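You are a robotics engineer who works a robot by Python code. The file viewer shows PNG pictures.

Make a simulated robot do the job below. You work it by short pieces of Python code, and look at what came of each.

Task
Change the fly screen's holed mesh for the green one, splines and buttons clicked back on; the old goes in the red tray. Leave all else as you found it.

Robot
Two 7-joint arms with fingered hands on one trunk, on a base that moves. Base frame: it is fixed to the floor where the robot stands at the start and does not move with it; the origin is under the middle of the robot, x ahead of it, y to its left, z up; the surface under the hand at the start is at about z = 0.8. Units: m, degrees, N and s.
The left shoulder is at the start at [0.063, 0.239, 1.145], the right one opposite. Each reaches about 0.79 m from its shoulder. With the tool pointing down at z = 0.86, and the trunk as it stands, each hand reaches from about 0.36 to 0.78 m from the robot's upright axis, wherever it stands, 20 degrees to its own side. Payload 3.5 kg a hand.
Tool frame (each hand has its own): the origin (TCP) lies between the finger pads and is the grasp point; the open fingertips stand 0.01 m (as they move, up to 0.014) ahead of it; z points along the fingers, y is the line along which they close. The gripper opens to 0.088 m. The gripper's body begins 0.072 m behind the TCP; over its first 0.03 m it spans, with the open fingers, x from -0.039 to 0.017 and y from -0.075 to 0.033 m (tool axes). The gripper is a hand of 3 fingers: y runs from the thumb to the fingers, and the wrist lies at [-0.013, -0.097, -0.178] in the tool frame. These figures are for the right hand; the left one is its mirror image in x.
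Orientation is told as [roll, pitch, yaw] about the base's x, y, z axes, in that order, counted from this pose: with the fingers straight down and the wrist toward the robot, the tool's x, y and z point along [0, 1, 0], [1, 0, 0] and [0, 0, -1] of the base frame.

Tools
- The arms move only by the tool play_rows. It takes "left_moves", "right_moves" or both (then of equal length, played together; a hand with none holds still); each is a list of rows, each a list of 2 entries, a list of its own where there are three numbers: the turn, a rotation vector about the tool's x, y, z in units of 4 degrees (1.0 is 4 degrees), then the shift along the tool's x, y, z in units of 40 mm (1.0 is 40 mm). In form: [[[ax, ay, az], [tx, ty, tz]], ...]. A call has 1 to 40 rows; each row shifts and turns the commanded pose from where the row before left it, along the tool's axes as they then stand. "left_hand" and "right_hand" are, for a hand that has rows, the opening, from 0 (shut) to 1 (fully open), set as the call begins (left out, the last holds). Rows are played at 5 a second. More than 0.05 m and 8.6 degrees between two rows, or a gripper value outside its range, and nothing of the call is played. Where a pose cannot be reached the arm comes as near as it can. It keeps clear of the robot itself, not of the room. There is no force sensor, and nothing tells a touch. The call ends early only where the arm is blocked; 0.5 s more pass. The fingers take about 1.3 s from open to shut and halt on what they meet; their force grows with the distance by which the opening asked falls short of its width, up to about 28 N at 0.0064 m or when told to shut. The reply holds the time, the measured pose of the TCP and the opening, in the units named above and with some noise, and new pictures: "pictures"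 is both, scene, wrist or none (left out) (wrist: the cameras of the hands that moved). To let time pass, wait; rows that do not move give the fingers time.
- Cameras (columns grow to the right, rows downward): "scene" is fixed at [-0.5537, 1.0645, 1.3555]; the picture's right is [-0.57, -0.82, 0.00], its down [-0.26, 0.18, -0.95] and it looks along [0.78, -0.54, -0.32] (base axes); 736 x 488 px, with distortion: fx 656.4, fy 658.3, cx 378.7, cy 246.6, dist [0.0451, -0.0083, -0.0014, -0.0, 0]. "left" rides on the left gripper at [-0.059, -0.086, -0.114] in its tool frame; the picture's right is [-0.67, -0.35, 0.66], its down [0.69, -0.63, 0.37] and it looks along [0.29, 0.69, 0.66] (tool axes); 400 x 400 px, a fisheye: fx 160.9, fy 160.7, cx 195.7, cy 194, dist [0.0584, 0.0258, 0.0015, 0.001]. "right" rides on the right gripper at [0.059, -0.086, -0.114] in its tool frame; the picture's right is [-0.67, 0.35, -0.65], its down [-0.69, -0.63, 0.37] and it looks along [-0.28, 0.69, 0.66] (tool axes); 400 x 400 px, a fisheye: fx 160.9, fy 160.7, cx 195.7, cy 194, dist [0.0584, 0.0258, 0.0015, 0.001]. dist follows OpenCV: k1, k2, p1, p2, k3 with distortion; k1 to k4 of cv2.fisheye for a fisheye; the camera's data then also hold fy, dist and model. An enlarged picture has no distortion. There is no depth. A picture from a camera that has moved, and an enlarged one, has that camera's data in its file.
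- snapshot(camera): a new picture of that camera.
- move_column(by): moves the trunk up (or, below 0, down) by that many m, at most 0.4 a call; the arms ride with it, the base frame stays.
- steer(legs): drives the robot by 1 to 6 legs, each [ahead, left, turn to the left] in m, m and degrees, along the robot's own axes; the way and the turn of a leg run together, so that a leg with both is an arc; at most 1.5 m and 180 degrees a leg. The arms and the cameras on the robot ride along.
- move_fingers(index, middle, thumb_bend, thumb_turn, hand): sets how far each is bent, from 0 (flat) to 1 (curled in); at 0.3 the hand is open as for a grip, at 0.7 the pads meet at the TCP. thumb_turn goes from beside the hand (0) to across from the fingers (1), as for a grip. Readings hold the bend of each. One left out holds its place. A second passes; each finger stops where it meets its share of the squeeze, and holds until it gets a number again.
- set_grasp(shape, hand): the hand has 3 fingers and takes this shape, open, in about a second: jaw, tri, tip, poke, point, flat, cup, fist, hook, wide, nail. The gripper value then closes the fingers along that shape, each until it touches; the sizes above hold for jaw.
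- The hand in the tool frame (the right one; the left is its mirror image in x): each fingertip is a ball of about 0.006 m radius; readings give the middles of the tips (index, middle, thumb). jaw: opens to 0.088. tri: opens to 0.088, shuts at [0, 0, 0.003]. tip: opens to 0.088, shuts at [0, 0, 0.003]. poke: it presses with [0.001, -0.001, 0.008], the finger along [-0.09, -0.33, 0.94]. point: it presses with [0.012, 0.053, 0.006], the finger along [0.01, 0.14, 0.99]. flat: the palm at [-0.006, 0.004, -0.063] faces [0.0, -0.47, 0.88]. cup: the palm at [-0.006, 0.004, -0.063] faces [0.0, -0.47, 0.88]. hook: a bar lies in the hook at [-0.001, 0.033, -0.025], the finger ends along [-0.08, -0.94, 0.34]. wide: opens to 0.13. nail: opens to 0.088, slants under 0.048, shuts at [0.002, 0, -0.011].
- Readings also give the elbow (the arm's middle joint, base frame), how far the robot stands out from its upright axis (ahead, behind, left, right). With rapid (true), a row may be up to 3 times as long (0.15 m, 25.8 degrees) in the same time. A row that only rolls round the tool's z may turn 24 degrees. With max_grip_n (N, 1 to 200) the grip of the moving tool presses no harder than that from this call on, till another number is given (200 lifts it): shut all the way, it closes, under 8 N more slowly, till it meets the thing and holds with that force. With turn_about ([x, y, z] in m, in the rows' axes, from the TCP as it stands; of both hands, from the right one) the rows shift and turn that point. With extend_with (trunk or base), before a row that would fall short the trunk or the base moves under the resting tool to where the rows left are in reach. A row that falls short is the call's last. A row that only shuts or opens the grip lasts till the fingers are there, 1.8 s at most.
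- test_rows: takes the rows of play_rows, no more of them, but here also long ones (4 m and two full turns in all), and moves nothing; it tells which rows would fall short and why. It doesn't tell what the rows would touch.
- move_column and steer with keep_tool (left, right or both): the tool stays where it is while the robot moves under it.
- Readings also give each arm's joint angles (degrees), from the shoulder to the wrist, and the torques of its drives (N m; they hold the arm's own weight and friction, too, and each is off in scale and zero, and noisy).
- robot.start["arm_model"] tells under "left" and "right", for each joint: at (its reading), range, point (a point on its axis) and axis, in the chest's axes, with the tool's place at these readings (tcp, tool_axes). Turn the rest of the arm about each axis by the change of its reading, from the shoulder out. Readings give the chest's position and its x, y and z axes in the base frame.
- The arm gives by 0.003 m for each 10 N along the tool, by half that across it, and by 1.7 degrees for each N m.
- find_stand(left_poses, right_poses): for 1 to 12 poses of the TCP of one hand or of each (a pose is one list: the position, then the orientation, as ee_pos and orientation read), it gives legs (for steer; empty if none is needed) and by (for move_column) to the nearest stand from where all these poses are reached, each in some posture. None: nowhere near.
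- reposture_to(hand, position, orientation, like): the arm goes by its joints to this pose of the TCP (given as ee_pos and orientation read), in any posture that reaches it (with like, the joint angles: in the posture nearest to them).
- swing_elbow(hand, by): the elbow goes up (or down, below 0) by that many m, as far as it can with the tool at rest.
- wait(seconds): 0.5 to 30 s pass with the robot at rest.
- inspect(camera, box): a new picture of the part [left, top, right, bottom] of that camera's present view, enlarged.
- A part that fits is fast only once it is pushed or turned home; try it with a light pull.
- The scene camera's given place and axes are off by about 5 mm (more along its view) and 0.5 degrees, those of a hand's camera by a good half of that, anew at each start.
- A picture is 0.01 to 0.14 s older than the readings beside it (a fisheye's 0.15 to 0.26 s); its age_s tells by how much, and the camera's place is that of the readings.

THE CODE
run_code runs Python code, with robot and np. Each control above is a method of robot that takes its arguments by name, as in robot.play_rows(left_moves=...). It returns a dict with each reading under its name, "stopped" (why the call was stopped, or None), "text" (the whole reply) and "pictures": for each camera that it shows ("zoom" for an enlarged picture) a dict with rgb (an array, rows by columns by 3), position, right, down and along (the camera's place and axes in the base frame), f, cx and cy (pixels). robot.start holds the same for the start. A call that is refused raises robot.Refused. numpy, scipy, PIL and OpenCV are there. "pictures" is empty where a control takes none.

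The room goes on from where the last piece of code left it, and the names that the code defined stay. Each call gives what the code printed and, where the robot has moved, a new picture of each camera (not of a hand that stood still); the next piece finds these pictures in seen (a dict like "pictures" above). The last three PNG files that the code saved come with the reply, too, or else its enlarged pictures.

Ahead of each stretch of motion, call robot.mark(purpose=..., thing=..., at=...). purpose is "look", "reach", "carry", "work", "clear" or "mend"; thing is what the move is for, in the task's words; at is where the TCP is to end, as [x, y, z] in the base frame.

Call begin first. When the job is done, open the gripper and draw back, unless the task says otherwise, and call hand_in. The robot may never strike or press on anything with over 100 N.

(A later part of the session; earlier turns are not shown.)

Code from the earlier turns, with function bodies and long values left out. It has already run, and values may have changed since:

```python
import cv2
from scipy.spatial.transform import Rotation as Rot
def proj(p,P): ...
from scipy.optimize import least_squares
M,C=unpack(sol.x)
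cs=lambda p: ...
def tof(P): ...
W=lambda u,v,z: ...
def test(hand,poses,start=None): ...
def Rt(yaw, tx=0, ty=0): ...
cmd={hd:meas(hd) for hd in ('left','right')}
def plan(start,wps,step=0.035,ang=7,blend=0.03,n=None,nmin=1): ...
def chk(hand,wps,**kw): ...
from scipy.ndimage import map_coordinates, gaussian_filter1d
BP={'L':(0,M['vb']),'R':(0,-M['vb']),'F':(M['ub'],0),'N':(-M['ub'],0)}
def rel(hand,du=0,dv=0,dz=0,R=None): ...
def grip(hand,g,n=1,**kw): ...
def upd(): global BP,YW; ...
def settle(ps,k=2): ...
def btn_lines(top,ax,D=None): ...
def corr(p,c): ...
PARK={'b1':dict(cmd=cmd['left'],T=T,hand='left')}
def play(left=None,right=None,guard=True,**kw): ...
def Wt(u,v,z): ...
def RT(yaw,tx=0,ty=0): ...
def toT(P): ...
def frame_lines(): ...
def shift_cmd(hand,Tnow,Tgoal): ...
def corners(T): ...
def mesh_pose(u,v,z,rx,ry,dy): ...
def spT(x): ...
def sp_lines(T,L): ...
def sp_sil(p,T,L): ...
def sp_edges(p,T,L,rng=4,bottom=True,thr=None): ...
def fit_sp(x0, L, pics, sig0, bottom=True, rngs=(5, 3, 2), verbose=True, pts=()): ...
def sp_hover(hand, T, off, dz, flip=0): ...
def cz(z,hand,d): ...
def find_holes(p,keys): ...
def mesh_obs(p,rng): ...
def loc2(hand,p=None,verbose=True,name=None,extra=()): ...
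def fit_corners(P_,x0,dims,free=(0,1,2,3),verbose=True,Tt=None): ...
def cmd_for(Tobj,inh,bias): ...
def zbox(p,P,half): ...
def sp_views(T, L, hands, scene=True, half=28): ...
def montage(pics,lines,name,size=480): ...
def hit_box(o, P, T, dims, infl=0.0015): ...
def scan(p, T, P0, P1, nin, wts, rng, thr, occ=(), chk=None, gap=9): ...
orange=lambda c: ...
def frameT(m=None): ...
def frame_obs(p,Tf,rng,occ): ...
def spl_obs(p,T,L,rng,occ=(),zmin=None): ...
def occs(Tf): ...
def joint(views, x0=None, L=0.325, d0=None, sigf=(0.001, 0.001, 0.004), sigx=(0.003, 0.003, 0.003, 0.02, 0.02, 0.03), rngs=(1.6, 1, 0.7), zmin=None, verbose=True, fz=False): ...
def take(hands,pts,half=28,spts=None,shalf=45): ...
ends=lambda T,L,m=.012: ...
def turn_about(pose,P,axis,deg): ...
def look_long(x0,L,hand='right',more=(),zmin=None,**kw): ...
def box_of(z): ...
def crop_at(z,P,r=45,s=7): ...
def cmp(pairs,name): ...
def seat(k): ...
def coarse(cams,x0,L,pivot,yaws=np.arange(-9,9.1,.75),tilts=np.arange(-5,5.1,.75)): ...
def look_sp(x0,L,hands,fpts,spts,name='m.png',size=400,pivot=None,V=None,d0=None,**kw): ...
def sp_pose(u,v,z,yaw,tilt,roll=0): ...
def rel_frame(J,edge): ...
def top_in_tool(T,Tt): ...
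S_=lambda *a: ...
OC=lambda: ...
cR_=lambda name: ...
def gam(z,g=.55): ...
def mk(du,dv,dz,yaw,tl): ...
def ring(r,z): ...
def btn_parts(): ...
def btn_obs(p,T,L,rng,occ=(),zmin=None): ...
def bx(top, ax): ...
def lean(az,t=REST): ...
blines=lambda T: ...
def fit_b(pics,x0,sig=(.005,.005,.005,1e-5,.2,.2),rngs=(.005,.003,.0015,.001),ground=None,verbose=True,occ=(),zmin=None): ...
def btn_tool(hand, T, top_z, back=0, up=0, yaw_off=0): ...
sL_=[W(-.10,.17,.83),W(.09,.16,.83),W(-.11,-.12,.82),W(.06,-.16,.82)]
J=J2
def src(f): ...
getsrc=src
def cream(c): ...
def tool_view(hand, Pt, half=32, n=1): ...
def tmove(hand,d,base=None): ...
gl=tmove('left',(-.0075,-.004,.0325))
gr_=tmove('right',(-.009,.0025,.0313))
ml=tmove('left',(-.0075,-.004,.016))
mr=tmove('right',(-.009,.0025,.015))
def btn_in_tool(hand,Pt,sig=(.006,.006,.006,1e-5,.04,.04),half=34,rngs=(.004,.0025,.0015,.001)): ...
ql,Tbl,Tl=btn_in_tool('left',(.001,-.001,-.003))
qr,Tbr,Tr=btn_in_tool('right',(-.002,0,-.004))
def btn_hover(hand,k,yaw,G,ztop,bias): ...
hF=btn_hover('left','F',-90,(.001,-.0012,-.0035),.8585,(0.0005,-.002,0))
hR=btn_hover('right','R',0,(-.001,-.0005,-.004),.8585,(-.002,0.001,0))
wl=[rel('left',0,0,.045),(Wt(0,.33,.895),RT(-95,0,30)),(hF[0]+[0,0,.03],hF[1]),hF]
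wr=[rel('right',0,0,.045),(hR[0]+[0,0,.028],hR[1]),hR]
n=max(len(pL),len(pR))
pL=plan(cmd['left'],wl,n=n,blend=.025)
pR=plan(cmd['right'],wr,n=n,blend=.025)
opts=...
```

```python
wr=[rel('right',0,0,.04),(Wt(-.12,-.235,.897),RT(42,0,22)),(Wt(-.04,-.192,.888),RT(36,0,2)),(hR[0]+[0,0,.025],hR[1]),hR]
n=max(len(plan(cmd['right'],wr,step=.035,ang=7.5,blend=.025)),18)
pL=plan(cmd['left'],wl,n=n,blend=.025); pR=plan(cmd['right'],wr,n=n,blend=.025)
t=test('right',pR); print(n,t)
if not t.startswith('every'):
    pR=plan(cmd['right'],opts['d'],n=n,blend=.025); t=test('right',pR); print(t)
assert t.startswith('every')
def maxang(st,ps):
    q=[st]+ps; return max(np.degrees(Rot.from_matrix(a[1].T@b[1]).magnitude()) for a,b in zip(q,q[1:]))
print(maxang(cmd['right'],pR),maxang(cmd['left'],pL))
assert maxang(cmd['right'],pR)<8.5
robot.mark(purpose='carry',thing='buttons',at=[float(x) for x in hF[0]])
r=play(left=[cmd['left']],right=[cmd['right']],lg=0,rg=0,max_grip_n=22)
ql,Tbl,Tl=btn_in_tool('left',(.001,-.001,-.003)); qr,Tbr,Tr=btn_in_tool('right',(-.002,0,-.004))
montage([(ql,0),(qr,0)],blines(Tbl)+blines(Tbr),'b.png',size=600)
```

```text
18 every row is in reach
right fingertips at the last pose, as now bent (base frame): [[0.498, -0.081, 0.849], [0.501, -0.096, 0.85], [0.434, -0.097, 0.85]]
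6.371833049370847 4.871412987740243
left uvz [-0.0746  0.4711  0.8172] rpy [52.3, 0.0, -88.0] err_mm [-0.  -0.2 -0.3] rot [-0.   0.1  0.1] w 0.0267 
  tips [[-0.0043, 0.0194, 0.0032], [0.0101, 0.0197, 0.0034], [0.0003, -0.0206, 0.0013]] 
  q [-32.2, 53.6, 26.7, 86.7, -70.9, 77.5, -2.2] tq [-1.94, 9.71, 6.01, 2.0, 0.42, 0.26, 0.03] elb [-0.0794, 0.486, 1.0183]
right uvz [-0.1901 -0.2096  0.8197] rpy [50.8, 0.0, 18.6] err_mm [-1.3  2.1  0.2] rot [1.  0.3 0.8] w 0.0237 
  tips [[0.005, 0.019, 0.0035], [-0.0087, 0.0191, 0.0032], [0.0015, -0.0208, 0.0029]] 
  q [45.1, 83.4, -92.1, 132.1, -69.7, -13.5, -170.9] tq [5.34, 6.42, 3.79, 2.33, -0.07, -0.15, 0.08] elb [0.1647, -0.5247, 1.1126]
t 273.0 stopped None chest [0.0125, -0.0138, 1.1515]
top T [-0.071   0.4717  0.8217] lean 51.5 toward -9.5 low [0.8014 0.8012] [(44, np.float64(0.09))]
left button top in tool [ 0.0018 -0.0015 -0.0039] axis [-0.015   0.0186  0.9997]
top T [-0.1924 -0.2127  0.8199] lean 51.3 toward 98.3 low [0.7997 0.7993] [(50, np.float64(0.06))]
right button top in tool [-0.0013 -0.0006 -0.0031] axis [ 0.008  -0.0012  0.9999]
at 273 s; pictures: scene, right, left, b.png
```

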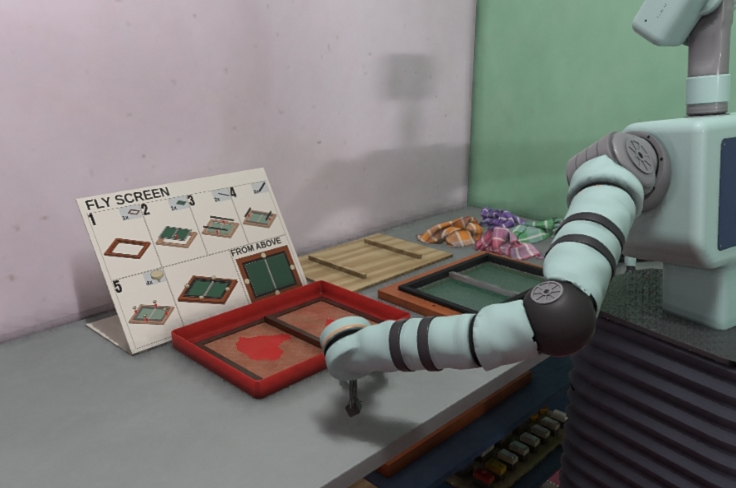

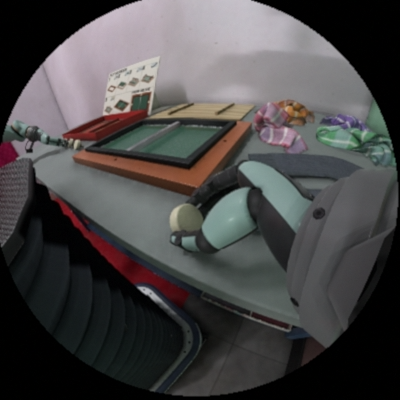

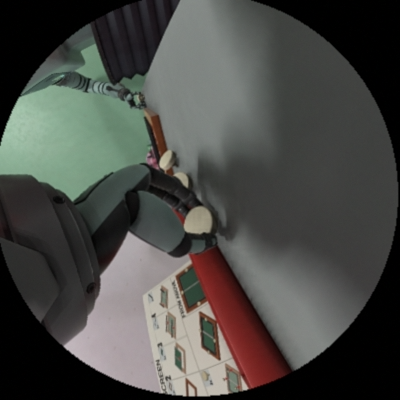

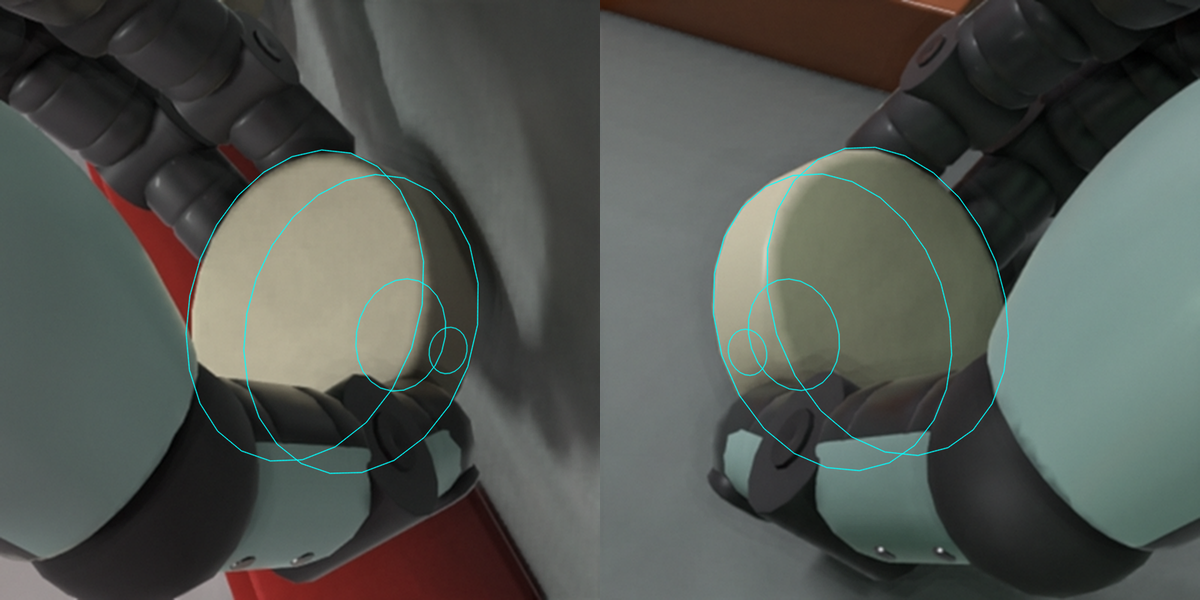

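```python
r=play(left=settle(pL,3),right=settle(pR,3))
PF=W(*BP['F'],.845); PR=W(*BP['R'],.845)
V=take(['left','right'],[PF,PR],half=24,spts=[PF,PR]+sL_[:1]+sL_[2:3],shalf=32)
print([(c,p['rgb'].shape) for c,p in V])
cams=[((cs(p) if c=='scene' else corr(p,C[c])),0) for c,p in V]
up_=np.array([0,0,-1.])
LN=frame_lines()+btn_lines(W(*BP['F'],.8585),up_)+btn_lines(W(*BP['R'],.8585),up_)
montage(cams,LN,'m.png',400)
```

```text
left uvz [0.1212 0.0016 0.8545] rpy [0.0, 0.2, -80.2] err_mm [-1.3  0.5 -0.5] rot [0.2 0.  0. ] w 0.0252 
  tips [[-0.005, 0.018, 0.003], [0.0101, 0.0197, 0.0034], [0.002, -0.0209, 0.0015]] 
  q [59.6, 41.7, -46.1, 78.4, -112.3, 77.1, 112.7] tq [14.45, 5.1, 5.78, 2.11, 0.18, -0.11, 0.12] elb [0.3107, 0.3772, 1.032]
right uvz [ 0.0019 -0.1716  0.8544] rpy [0.0, 0.3, 10.1] err_mm [-0.7  1.8 -0.1] rot [-0.1  0.3  0.3] w 0.0234 
  tips [[0.005, 0.019, 0.0035], [-0.0087, 0.0191, 0.0032], [-0.0002, -0.0214, 0.0026]] 
  q [100.8, 46.1, -110.3, 119.3, -161.2, 70.6, -91.8] tq [13.01, 2.78, 5.23, -0.54, -0.24, 0.05, 0.15] elb [0.3558, -0.3361, 1.2013]
t 278.7 stopped None chest [0.0158, -0.0156, 1.15]
[('left', (400, 400, 3)), ('left', (400, 400, 3)), ('left', (400, 400, 3)), ('right', (400, 400, 3)), ('right', (400, 400, 3)), ('right', (400, 400, 3)), ('scene', (486, 736, 3)), ('scene', (486, 736, 3)), ('scene', (486, 736, 3)), ('scene', (486, 736, 3))]
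at 279 s; pictures: scene, right, left, m.png
```

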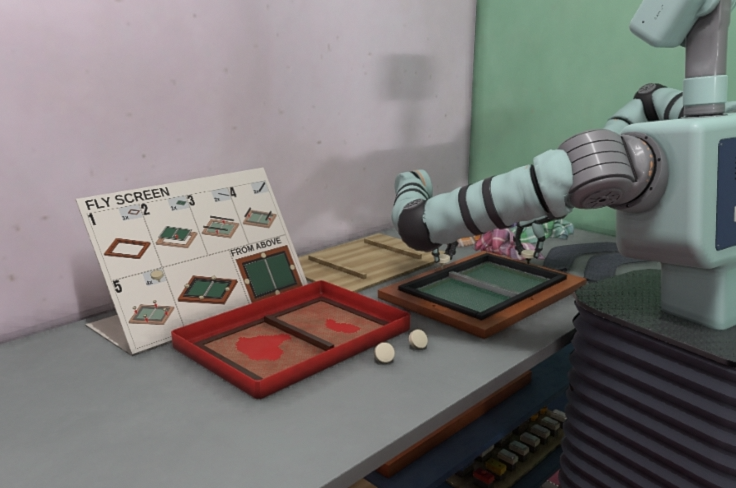

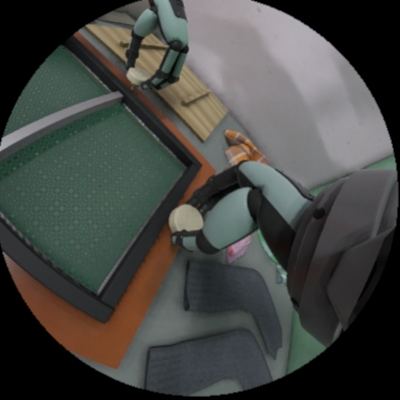

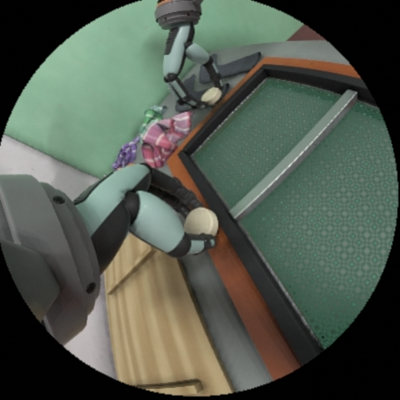

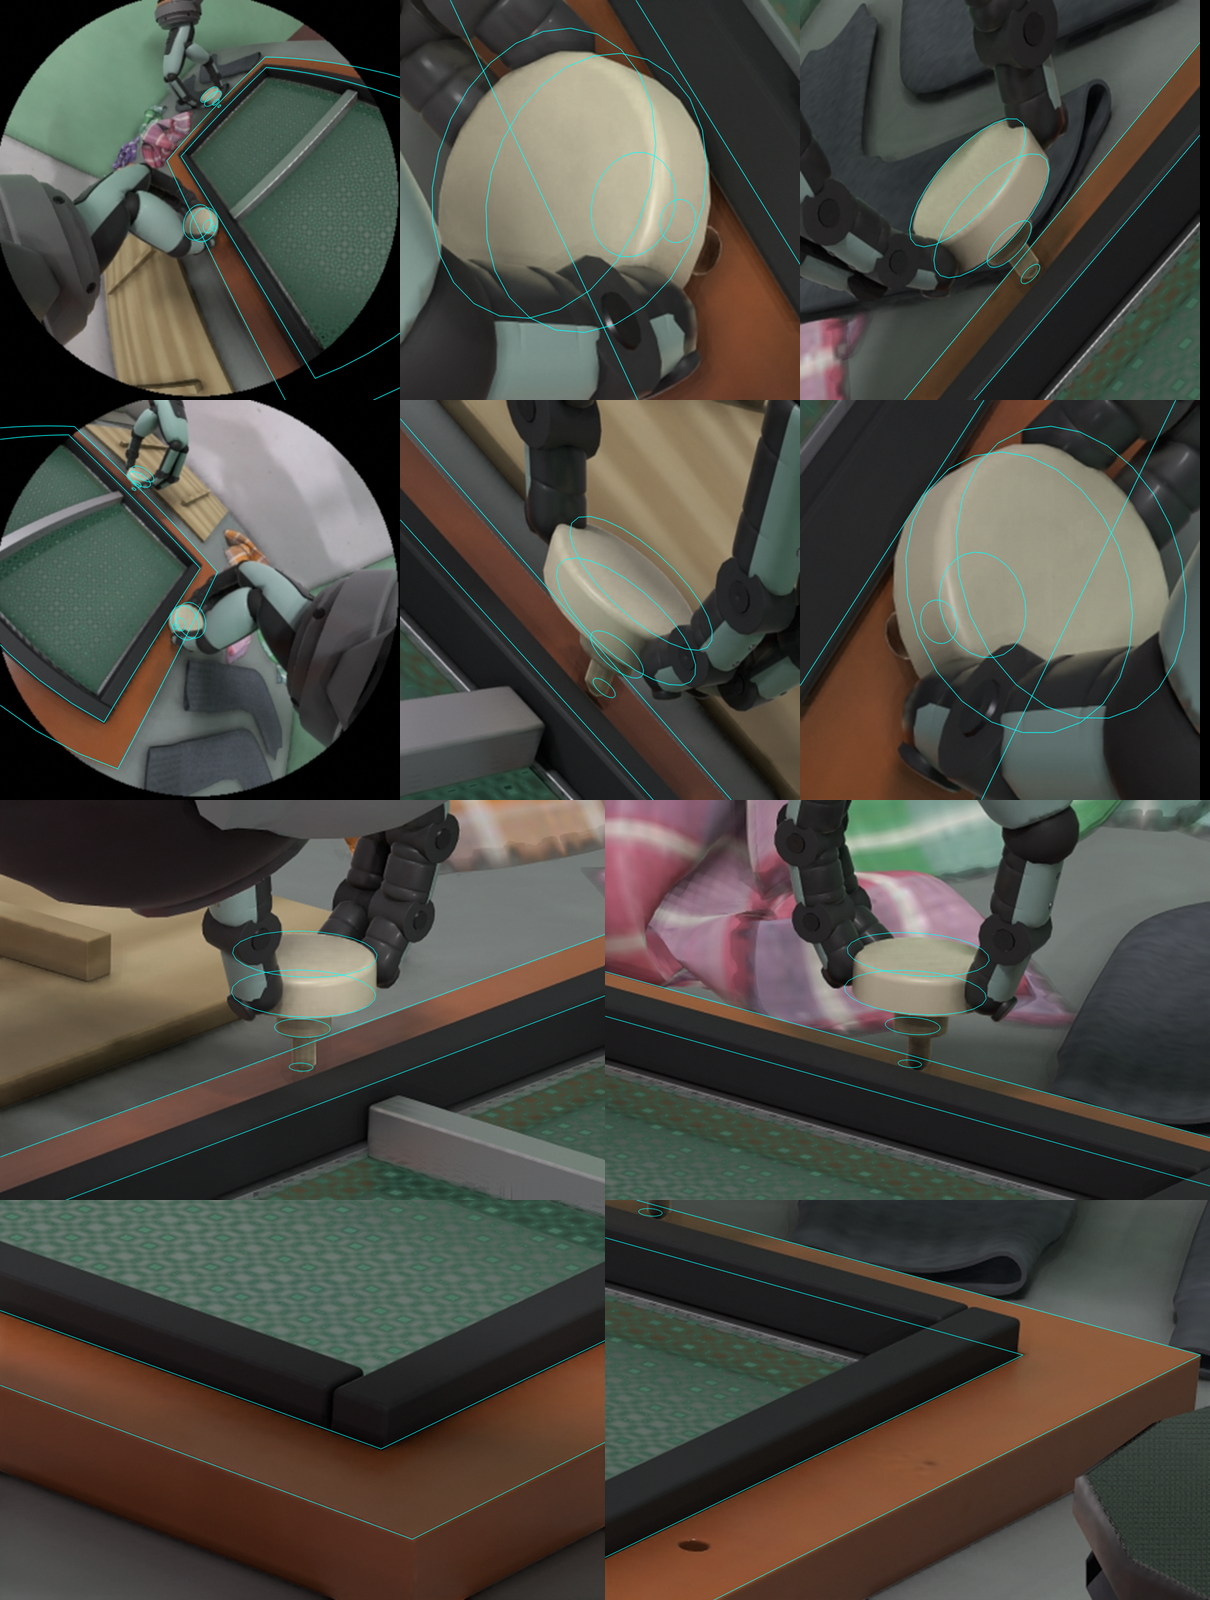

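```python
JF=jointb(V,bx(W(*BP['F'],.8585),(0,0,-1)),d0=J['d'],rngs=(3,2,1.2,.8),sigx=(.004,.004,.004,1e-5,.05,.05),verbose=2)
JR=jointb(V,bx(W(*BP['R'],.8585),(0,0,-1)),d0=JF['d'],rngs=(3,2,1.2,.8),sigx=(.004,.004,.004,1e-5,.05,.05),verbose=2)
def hole_lines(m=None,r=.0035):
    Tf=frameT(m); t=np.linspace(0,2*np.pi,25); out=[]
    for k,(u,v) in BP.items(): out.append(np.array([Tf[0]+Tf[1]@[u+r*np.cos(a),v+r*np.sin(a),M['z1']] for a in t]))
    return out
print(type(blines(JF['T'])[0]),np.shape(blines(JF['T'])[0]))
LN=blines(JF['T'])+blines(JR['T'])+hole_lines(JF['m'])
montage([JF['cams'][i] for i in (1,4,5,2,6,7)],LN,'m.png',600)
```

```text
frame d [-0.53  0.36  0.05]  {'left': ([0.1201, -0.0009, 0.8549], [-2.5, -1.7, -0.1]), 'right': ([0.0008, -0.173, 0.8543], [-1.9, 0.6, -0.2])}
button top [0.1232 0.001  0.858 ] pin tip [ 0.1224 -0.      0.828 ] lean 2.4 toward -127.5 low [0.8471 0.8284]
   left sig 0.3 {'oF': (20, 0.1), 'oN': (9, 0.2), 'oR': (16, 0.2)}
   left sig 0.3 {'bc': (27, 0.1)}
   left sig 0.6 {'oF': (1, -8.1)}
   left sig 0.6 {'bc': (56, -0.5)}
   left sig 0.5 {'oR': (23, 0.0)}
   right sig 0.3 {'oF': (22, -0.0), 'oR': (19, -0.0)}
   right sig 0.3 {'bc': (7, -0.0), 'bp': (6, 0.1)}
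   right sig 0.5 {'oF': (15, 0.2)}
   right sig 0.5 {'bc': (23, 0.1), 'bn': (13, 0.1), 'bp': (23, 0.3)}
   right sig 0.6 {'oR': (2, -6.7)}
   scene sig 1.4 {'oF': (36, 0.2)}
   scene sig 1.4 {'bc': (32, 0.2), 'bn': (20, -2.2), 'bp': (24, -0.5)}
   scene sig 1.3 {'oR': (23, 0.3)}
   scene sig 1.4 {'oL': (27, 1.6), 'oN': (13, 1.3)}
   scene sig 1.3 {'oN': (36, 0.2), 'oR': (31, 0.7)}
frame d [-0.62  0.38  0.1 ]  {'left': ([0.1207, -0.0015, 0.8537], [-1.9, -2.1, -1.3]), 'right': ([-0.0001, -0.1728, 0.855], [-2.8, 0.7, 0.5])}
button top [-0.0018 -0.174   0.8581] pin tip [-0.0022 -0.1738  0.8281] lean 0.8 toward 142.0 low [0.8478 0.8286]
   left sig 0.3 {'oF': (20, 0.0), 'oN': (9, 0.1), 'oR': (16, 0.1)}
   left sig 0.3 {'bc': (17, -0.0), 'bp': (3, 0.4)}
   left sig 0.6 {'oF': (1, -9.2)}
   left sig 0.5 {'oR': (21, -0.1)}
   left sig 0.5 {'bc': (54, -0.1), 'bn': (13, 0.2), 'bp': (22, 0.4)}
   right sig 0.3 {'oF': (24, 0.1), 'oR': (19, 0.1)}
   right sig 0.3 {'bc': (28, -0.0)}
   right sig 0.5 {'oF': (24, 0.1)}
   right sig 0.6 {'oR': (2, -5.1)}
   right sig 0.6 {'bc': (53, -0.2)}
   scene sig 1.4 {'oF': (42, 0.4)}
   scene sig 1.3 {'oR': (23, 0.3)}
   scene sig 1.3 {'bc': (46, -0.1), 'bn': (20, -0.8), 'bp': (11, 0.2)}
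   scene sig 1.4 {'oL': (28, 1.7), 'oN': (13, 0.5)}
   scene sig 1.3 {'oN': (36, 0.2), 'oR': (31, 0.6)}
   scene sig 1.3 {'bp': (1, 5.8)}
<class 'numpy.ndarray'> (25, 3)
at 279 s; pictures: none, as the robot has not moved
```

```python
print(getsrc(montage))
montage([JF['cams'][i] for i in (1,4,5,2)],LN,'h.png',600)
```

```text
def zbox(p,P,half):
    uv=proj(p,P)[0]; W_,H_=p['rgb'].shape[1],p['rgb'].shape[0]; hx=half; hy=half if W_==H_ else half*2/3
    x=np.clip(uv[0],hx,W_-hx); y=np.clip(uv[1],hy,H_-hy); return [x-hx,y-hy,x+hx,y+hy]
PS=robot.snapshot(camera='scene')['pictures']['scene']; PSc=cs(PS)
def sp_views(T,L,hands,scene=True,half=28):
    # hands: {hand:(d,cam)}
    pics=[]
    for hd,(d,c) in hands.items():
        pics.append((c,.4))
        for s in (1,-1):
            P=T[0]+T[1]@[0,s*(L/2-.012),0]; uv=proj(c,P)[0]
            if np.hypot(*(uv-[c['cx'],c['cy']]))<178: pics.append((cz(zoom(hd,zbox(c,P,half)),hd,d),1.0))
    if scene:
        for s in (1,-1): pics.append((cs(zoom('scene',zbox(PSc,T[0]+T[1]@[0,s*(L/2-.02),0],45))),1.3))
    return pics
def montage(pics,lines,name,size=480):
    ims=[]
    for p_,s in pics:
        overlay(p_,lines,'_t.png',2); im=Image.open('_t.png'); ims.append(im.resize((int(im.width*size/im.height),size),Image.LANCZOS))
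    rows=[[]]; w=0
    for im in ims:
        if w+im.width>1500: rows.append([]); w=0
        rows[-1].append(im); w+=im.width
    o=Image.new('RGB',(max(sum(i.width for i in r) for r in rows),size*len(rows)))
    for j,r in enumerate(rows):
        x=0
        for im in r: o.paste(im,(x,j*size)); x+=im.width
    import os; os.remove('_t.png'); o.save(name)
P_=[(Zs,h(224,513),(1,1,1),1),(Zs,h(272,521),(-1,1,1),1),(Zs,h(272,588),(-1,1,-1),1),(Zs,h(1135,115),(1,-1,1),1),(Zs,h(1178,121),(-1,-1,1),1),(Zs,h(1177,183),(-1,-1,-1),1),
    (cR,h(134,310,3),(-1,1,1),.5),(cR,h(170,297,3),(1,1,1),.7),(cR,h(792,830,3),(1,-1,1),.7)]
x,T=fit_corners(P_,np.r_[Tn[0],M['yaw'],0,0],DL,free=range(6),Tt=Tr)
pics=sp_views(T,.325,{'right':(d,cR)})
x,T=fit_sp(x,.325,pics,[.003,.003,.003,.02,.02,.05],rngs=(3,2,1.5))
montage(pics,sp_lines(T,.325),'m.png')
at 279 s; pictures: h.png
```

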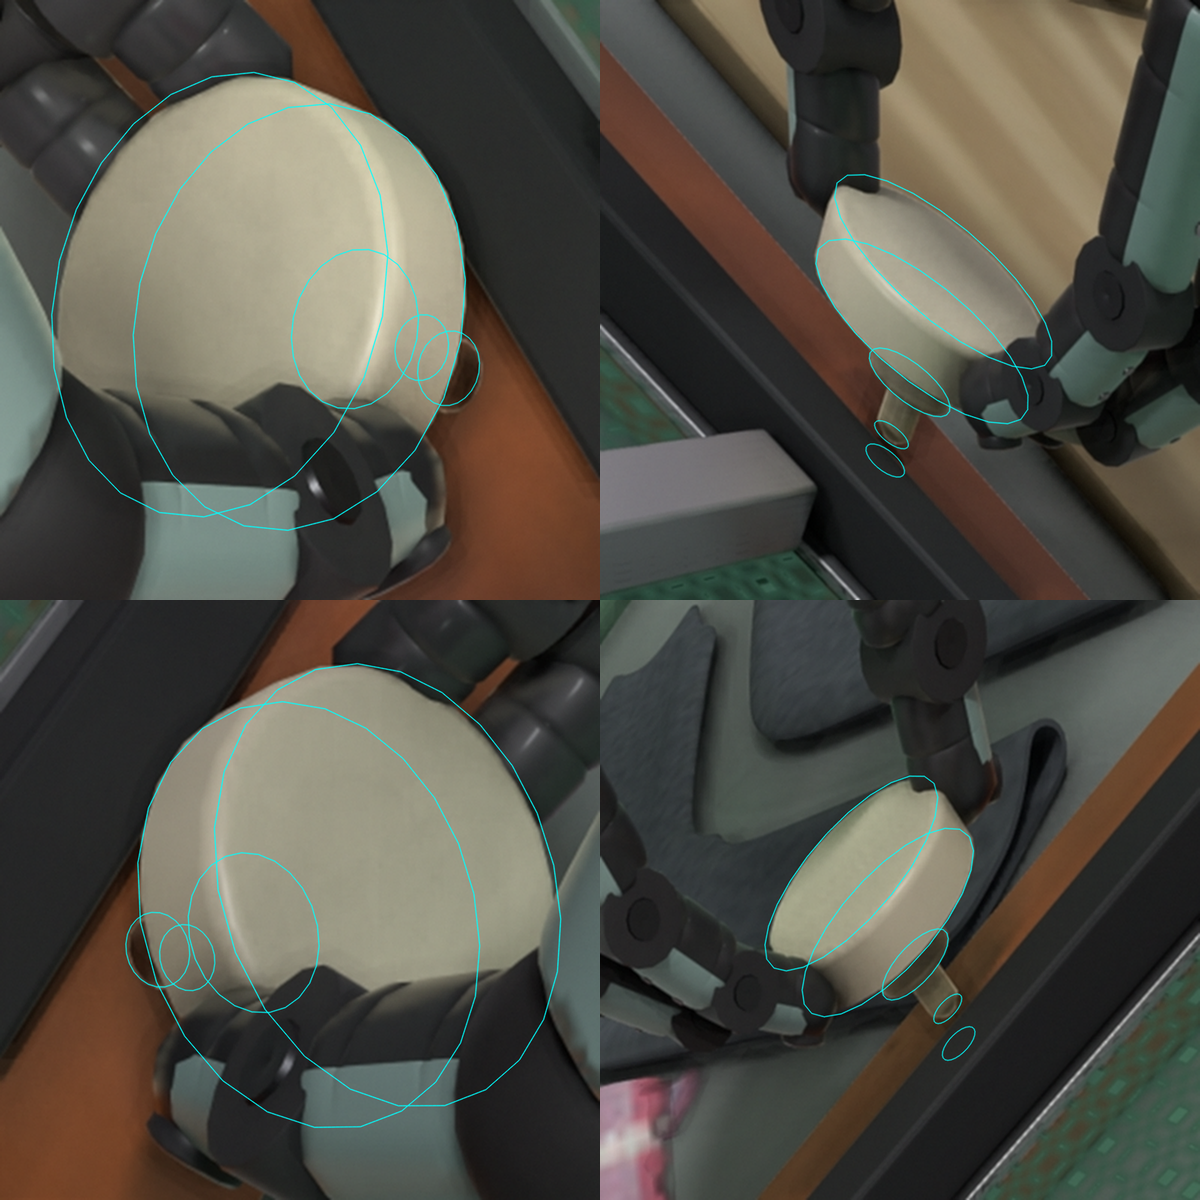

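```python
def fit_hole(q,Jx,k,r=.0035,rng=9):
    Tf=frameT(Jx['m']); uv0=np.array(BP[k],float); T=Jx['T']; rgb=q['rgb'].astype(float)
    hull=[cv2.convexHull(proj(q,T[0]+Pl@T[1].T).astype(np.float32)) for _,Pl in btn_parts()]
    Pw=lambda c,a,rr=r:Tf[0]+Tf[1]@[c[0]+rr*np.cos(a),c[1]+rr*np.sin(a),M['z1']]
    c=uv0.copy()
    for rg in (rng,rng/2):
        ob=[]; s=np.arange(-rg-3,rg+3.01,.1)
        for a in np.radians(np.arange(0,360,8)):
            p0=proj(q,Pw(c,a))[0]; tg=proj(q,Pw(c,a+.01))[0]-p0; tg/=np.linalg.norm(tg); nr=np.array([-tg[1],tg[0]]); nr*=np.sign(nr@(proj(q,Pw(c,a,r*1.1))[0]-p0))
            if any(cv2.pointPolygonTest(h,(float(p0[0]),float(p0[1])),True)>-4 for h in hull): continue
            xy=p0+s[:,None]*nr; pr=np.stack([map_coordinates(rgb[...,j],[xy[:,1],xy[:,0]],order=1,mode='nearest') for j in range(3)],1)
            g=gaussian_filter1d(pr[:,0]-.5*pr[:,2],7,order=1)*10; g[:30]=0; g[-30:]=0; i=int(np.argmax(g))
            if g[i]>2.5 and 30<i<len(s)-31 and orange(pr[i+28]): ob.append((a,p0+s[i]*nr,nr))
        if len(ob)<4: print(k,'hole not seen',len(ob)); return uv0
        f=lambda c:np.r_[[(proj(q,Pw(c,a))[0]-p)@n for a,p,n in ob],(c-uv0)/.002]
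        c=least_squares(f,c,x_scale=.001,loss='soft_l1').x
    print(k,'hole',np.round(c,4),'n',len(ob),'res px',np.round(np.abs(f(c)[:-2]).mean(),2),'arc',np.degrees([o[0] for o in ob]).round())
    return c
hFo=fit_hole(JF['cams'][1][0],JF,'F'); hRo=fit_hole(JR['cams'][5][0],JR,'R')
montage([JF['cams'][6],JR['cams'][7]],blines(JF['T'])+blines(JR['T']),'h2.png',486)
```

```text
F hole [0.1239 0.0005] n 19 res px 0.51 arc [ 56.  64.  72.  80.  88.  96. 104. 112. 120. 128. 136. 144. 152. 160. 168. 176. 184. 192. 200.]
R hole [-0.0003 -0.1737] n 15 res px 0.34 arc [ 88.  96. 104. 112. 120. 128. 136. 144. 152. 160. 168. 176. 184. 192. 200.]
at 279 s; pictures: h2.png
```

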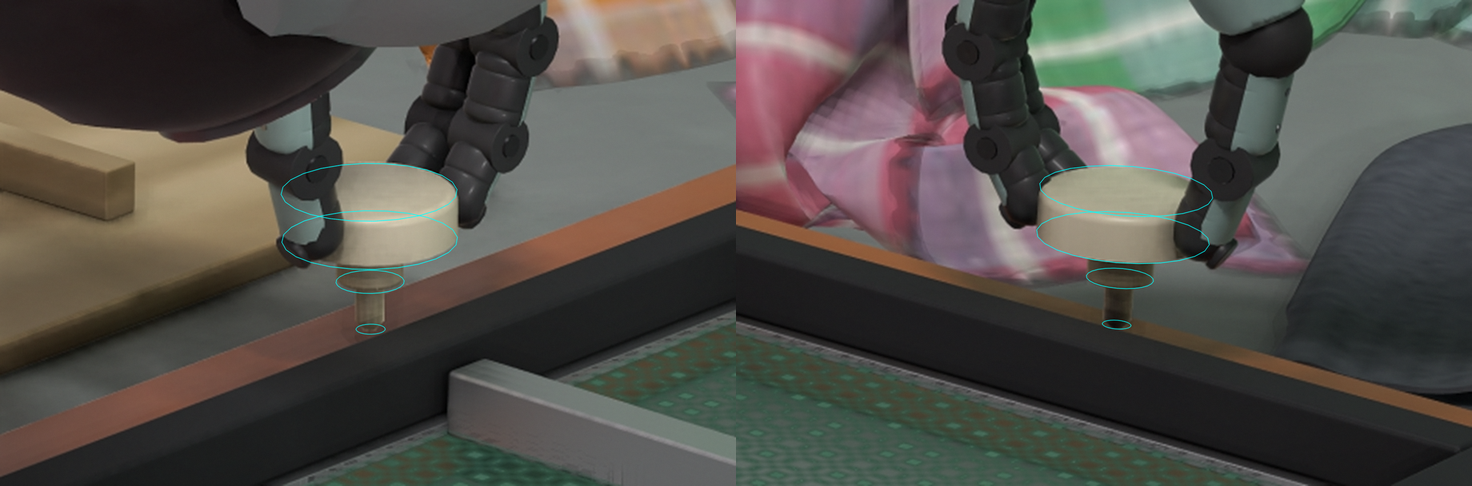

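```python
def bgoal(Jx,uv,ztop):
    Tf=frameT(Jx['m']); return (Tf[0]+Tf[1]@[uv[0],uv[1],ztop],np.eye(3))
print(JF['T'][1],JR['T'][1])
cl_=shift_cmd('left',JF['T'],bgoal(JF,hFo,.8545)); cr_=shift_cmd('right',JR['T'],bgoal(JR,hRo,.8545))
print(tof(cl_[0]),tof(cr_[0]))
M.update(JF['m']); upd()
robot.mark(purpose='carry',thing='buttons',at=[float(x) for x in cl_[0]])
r=play(left=settle([cl_],3),right=settle([cr_],3))
PF=W(*BP['F'],.842); PR=W(*BP['R'],.842)
V=take(['left','right'],[PF,PR],half=24,spts=[PF,PR]+sL_[:1]+sL_[2:3],shalf=32)
JF=jointb(V,bx(W(*BP['F'],.8545),(0,0,-1)),d0=JF['d'],rngs=(2,1.2,.8),sigx=(.004,.004,.004,1e-5,.05,.05))
JR=jointb(V,bx(W(*BP['R'],.8545),(0,0,-1)),d0=JR['d'],rngs=(2,1.2,.8),sigx=(.004,.004,.004,1e-5,.05,.05))
hF2=fit_hole(JF['cams'][1][0],JF,'F'); hR2=fit_hole(JR['cams'][5][0],JR,'R')
montage([JF['cams'][1],JF['cams'][4],JR['cams'][5],JR['cams'][2]],blines(JF['T'])+blines(JR['T'])+hole_lines(JF['m']),'h3.png',600)
```

```text
[[ 0.9998 -0.0004  0.0198]
 [-0.0004  0.9993  0.0378]
 [-0.0198 -0.0378  0.9991]] [[ 0.9999  0.      0.013 ]
 [ 0.      1.     -0.007 ]
 [-0.013   0.007   0.9999]]
[0.1232 0.0004 0.8515] [ 0.0039 -0.1731  0.8509]
left uvz [0.1222 0.     0.8513] rpy [1.4, 1.6, -80.1] err_mm [-1.4 -0.1 -0.2] rot [-0.4  0.   0.1] w 0.0252 
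  tips [[-0.005, 0.018, 0.003], [0.0101, 0.0191, 0.0033], [0.0001, -0.0208, 0.0015]] 
  q [60.0, 41.6, -47.2, 79.1, -114.3, 76.4, 114.1] tq [13.95, 5.01, 6.1, 2.3, 0.24, -0.07, 0.06] elb [0.312, 0.3758, 1.0294]
right uvz [ 0.0033 -0.1723  0.8492] rpy [-0.9, -0.4, 10.1] err_mm [-1.1  1.2 -1.7] rot [-0.4  0.2  0.3] w 0.0234 
  tips [[0.005, 0.019, 0.0035], [-0.0087, 0.0191, 0.0032], [-0.0002, -0.0214, 0.0026]] 
  q [100.5, 45.2, -110.7, 118.8, -162.7, 71.5, -91.5] tq [13.16, 2.53, 5.47, -0.52, -0.21, -0.01, 0.04] elb [0.3588, -0.3343, 1.1963]
t 279.6 stopped None chest [0.0158, -0.0156, 1.15]
frame d [-0.11  0.06  0.03]  {'left': ([0.1212, -0.0022, 0.8516], [-2.2, -2.3, 0.1]), 'right': ([0.0025, -0.1729, 0.85], [-1.8, 0.5, -0.9])}
button top [0.1235 0.     0.8547] pin tip [ 0.1235 -0.0003  0.8247] lean 0.5 toward -78.4 low [0.8444 0.8252]
frame d [-0.1  -0.02  0.05]  {'left': ([0.1215, -0.0019, 0.8511], [-1.9, -2.0, -0.4]), 'right': ([0.0015, -0.1722, 0.8512], [-2.9, 0.9, 0.2])}
button top [-0.0002 -0.1734  0.8542] pin tip [-0.0003 -0.1735  0.8242] lean 0.3 toward -119.1 low [0.844  0.8247]
F hole [0.1239 0.0004] n 9 res px 0.11 arc [ 96. 104. 112. 120. 128. 136. 144. 152. 160.]
R hole [-0.0004 -0.1735] n 7 res px 0.19 arc [120. 128. 136. 144. 152. 160. 168.]
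at 280 s; pictures: scene, right, left, h3.png
```

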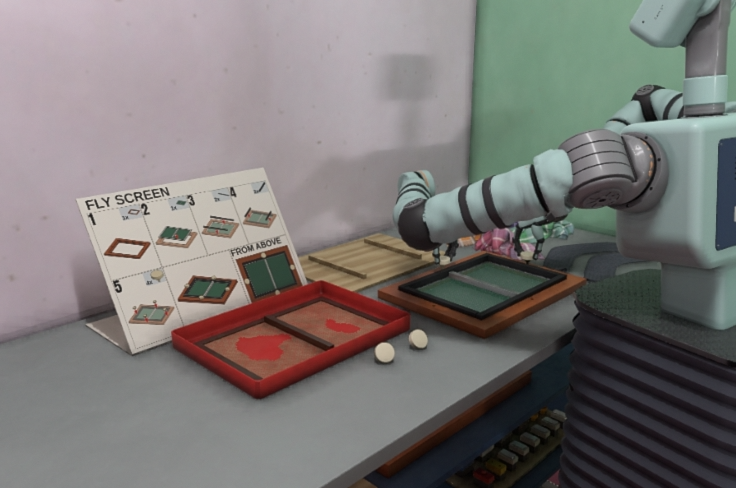

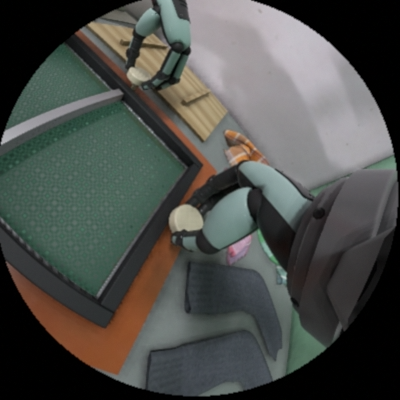

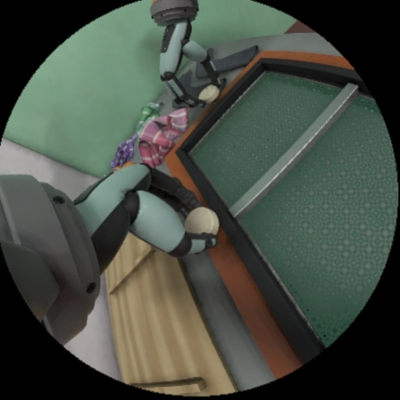

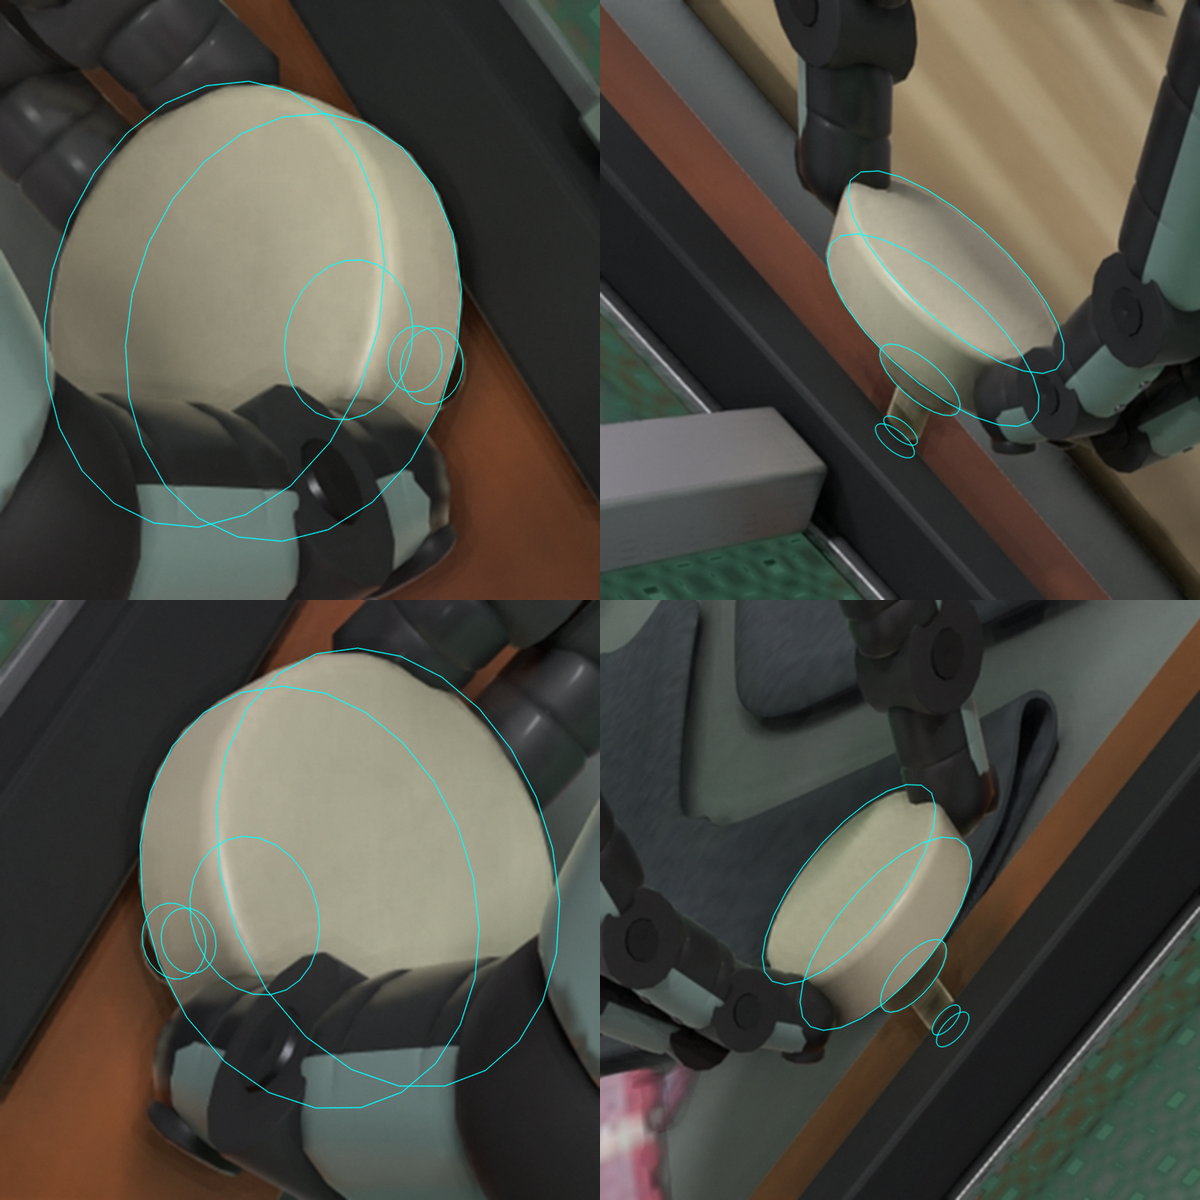

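```python
pL=[rel('left',.0003,.0006,-z) for z in (.002,.0045,.008,.0115)]
pR=[rel('right',0,0,-z) for z in (.0018,.0042,.0077,.0112)]
r=play(left=settle(pL,2),right=settle(pR,2))
def look_b(keys,ztop,d0):
    Ps=[W(*BP[k],ztop-.010) for k in keys]
    V=take(['left','right'],Ps,half=24,spts=Ps+sL_[:1]+sL_[2:3],shalf=32); out={}
    for k in keys: out[k]=jointb(V,bx(W(*BP[k],ztop),(0,0,-1)),d0=d0,rngs=(2.5,1.2,.8),sigx=(.003,.003,.005,1e-5,.05,.05),zmin=.8225)
    return V,out
V,JB=look_b('FR',.8435,JF['d'])
montage([JB['F']['cams'][4],JB['R']['cams'][2],JB['F']['cams'][6],JB['R']['cams'][7]],blines(JB['F']['T'])+blines(JB['R']['T']),'h4.png',486)
```

```text
left uvz [ 0.123  -0.      0.8403] rpy [1.6, 2.1, -80.2] err_mm [-0.8 -0.6  0.3] rot [ 0.2 -0.1  0. ] w 0.0256 
  tips [[-0.0045, 0.019, 0.0025], [0.0101, 0.0191, 0.0033], [0.0001, -0.0208, 0.0015]] 
  q [59.4, 41.0, -47.7, 78.3, -114.8, 75.5, 113.7] tq [13.09, 6.41, 5.89, 2.26, 0.02, -0.02, 0.04] elb [0.3071, 0.3739, 1.0246]
right uvz [ 0.0023 -0.1714  0.8391] rpy [-0.7, -0.5, 10.3] err_mm [-2.3  1.9 -0.6] rot [-0.2  0.1  0.5] w 0.0225 
  tips [[0.0054, 0.0181, 0.0037], [-0.0104, 0.0187, 0.0046], [-0.0014, -0.0217, 0.0023]] 
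  q [104.8, 41.8, -118.0, 117.7, -163.0, 66.7, -83.1] tq [13.18, 3.95, 3.77, -0.75, 0.18, 0.56, 0.06] elb [0.3624, -0.3132, 1.2112]
t 281.1 stopped None chest [0.0159, -0.0152, 1.1498]
frame d [-0.1  -0.49  0.05]  {'left': ([0.122, -0.0014, 0.8398], [-1.7, -2.5, -0.2]), 'right': ([0.0024, -0.1722, 0.8384], [-2.0, 0.6, -1.3])}
button top [0.124  0.0009 0.8436] pin tip [0.1238 0.0016 0.8136] lean 1.3 toward 110.0 low [0.8331 0.814 ]
frame d [-0.08 -0.6   0.06]  {'left': ([0.1222, -0.0008, 0.8397], [-1.6, -2.0, -0.2]), 'right': ([0.0014, -0.1717, 0.8393], [-3.0, 0.8, -0.5])}
button top [-0.0003 -0.1737  0.8424] pin tip [-0.0009 -0.1731  0.8124] lean 1.6 toward 134.3 low [0.8318 0.8128]
at 281 s; pictures: scene, right, left, h4.png
```

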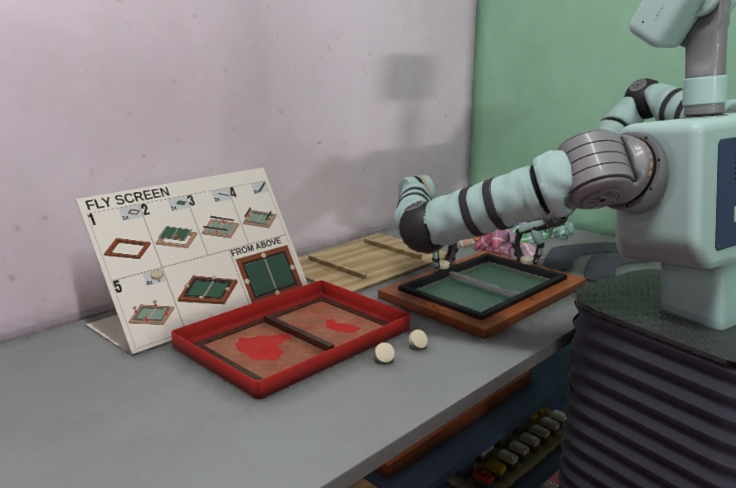

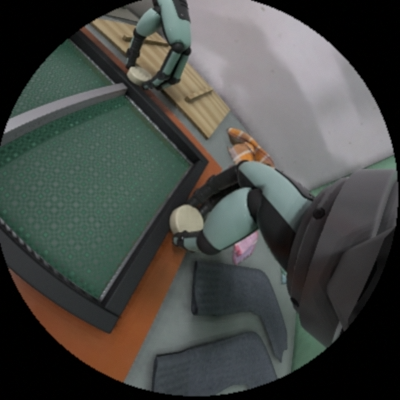

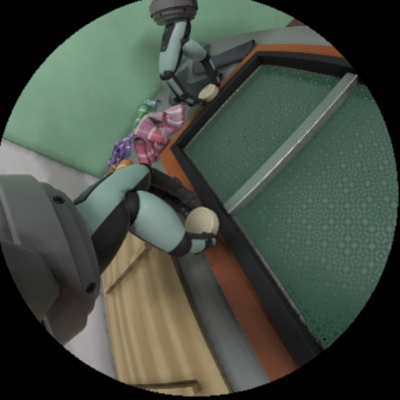

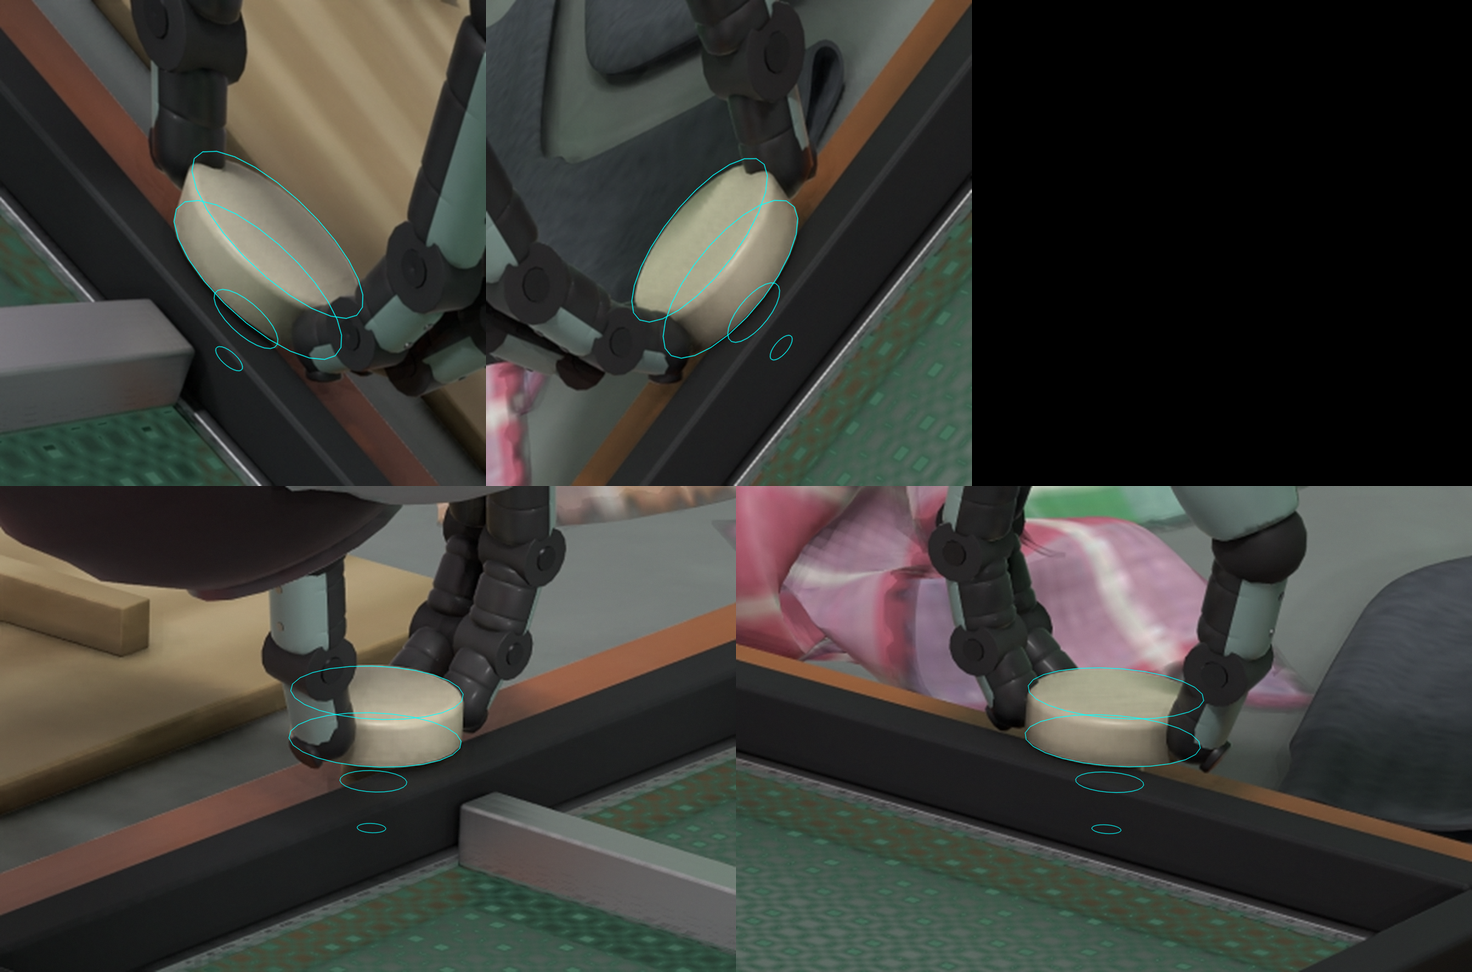

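```python
n0L=rel('left',0,0,-.0019); n0R=rel('right',0,0,-.0007)
off=lambda c,dz:(c[0]+[0,0,dz],c[1])
robot.mark(purpose='work',thing='buttons',at=[float(x) for x in off(n0L,-.008)[0]])
pL=[off(n0L,-z) for z in (.001,.0045,.008)]; pR=[off(n0R,-z) for z in (.001,.0045,.008)]
r=play(left=settle(pL,2),right=settle(pR,2))
V,JB=look_b('FR',.8416,JB['F']['d'])
montage([JB['F']['cams'][4],JB['R']['cams'][2],JB['F']['cams'][6],JB['R']['cams'][7]],blines(JB['F']['T'])+blines(JB['R']['T']),'h5.png',486)
```

```text
left uvz [ 0.1221 -0.0008  0.8376] rpy [2.0, 1.8, -80.0] err_mm [-1.6 -1.5  7.5] rot [-0.1 -0.5  0.2] w 0.0256 
  tips [[-0.0042, 0.0187, 0.0029], [0.0094, 0.0202, 0.0028], [0.0005, -0.0213, 0.0021]] 
  q [59.3, 40.6, -47.6, 77.5, -114.7, 75.0, 113.2] tq [5.67, 4.29, 0.22, -0.11, -0.71, 0.76, -0.1] elb [0.3127, 0.3718, 1.0221]
right uvz [ 0.0026 -0.1721  0.8375] rpy [-0.7, -0.8, 10.1] err_mm [-1.9  1.2  6.5] rot [-0.2 -0.2  0.3] w 0.023 
  tips [[0.0055, 0.0179, 0.0034], [-0.0095, 0.019, 0.0026], [-0.0014, -0.0217, 0.0023]] 
  q [112.2, 36.9, -127.1, 116.8, -161.8, 59.8, -71.4] tq [5.36, 1.24, -0.72, -0.12, 1.23, 0.01, -0.1] elb [0.363, -0.2817, 1.2372]
t 282.3 stopped None chest [0.013, -0.0142, 1.1491]
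frame d [-0.12 -0.48  0.04]  {'left': ([0.1217, -0.0021, 0.8374], [-1.8, -3.3, 7.3]), 'right': ([0.0027, -0.1725, 0.8364], [-1.7, 0.4, 5.4])}
button top [0.1242 0.     0.8422] pin tip [0.1236 0.0009 0.8122] lean 2.1 toward 127.3 low [0.8315 0.8126]
frame d [-0.1  -0.62  0.06]  {'left': ([0.1218, -0.0016, 0.8373], [-1.9, -2.8, 7.2]), 'right': ([0.0018, -0.1719, 0.8373], [-2.6, 0.6, 6.3])}
button top [-0.0002 -0.1739  0.8423] pin tip [-0.0007 -0.1733  0.8123] lean 1.5 toward 135.1 low [0.8317 0.8127]
at 282 s; pictures: scene, h5.png
```

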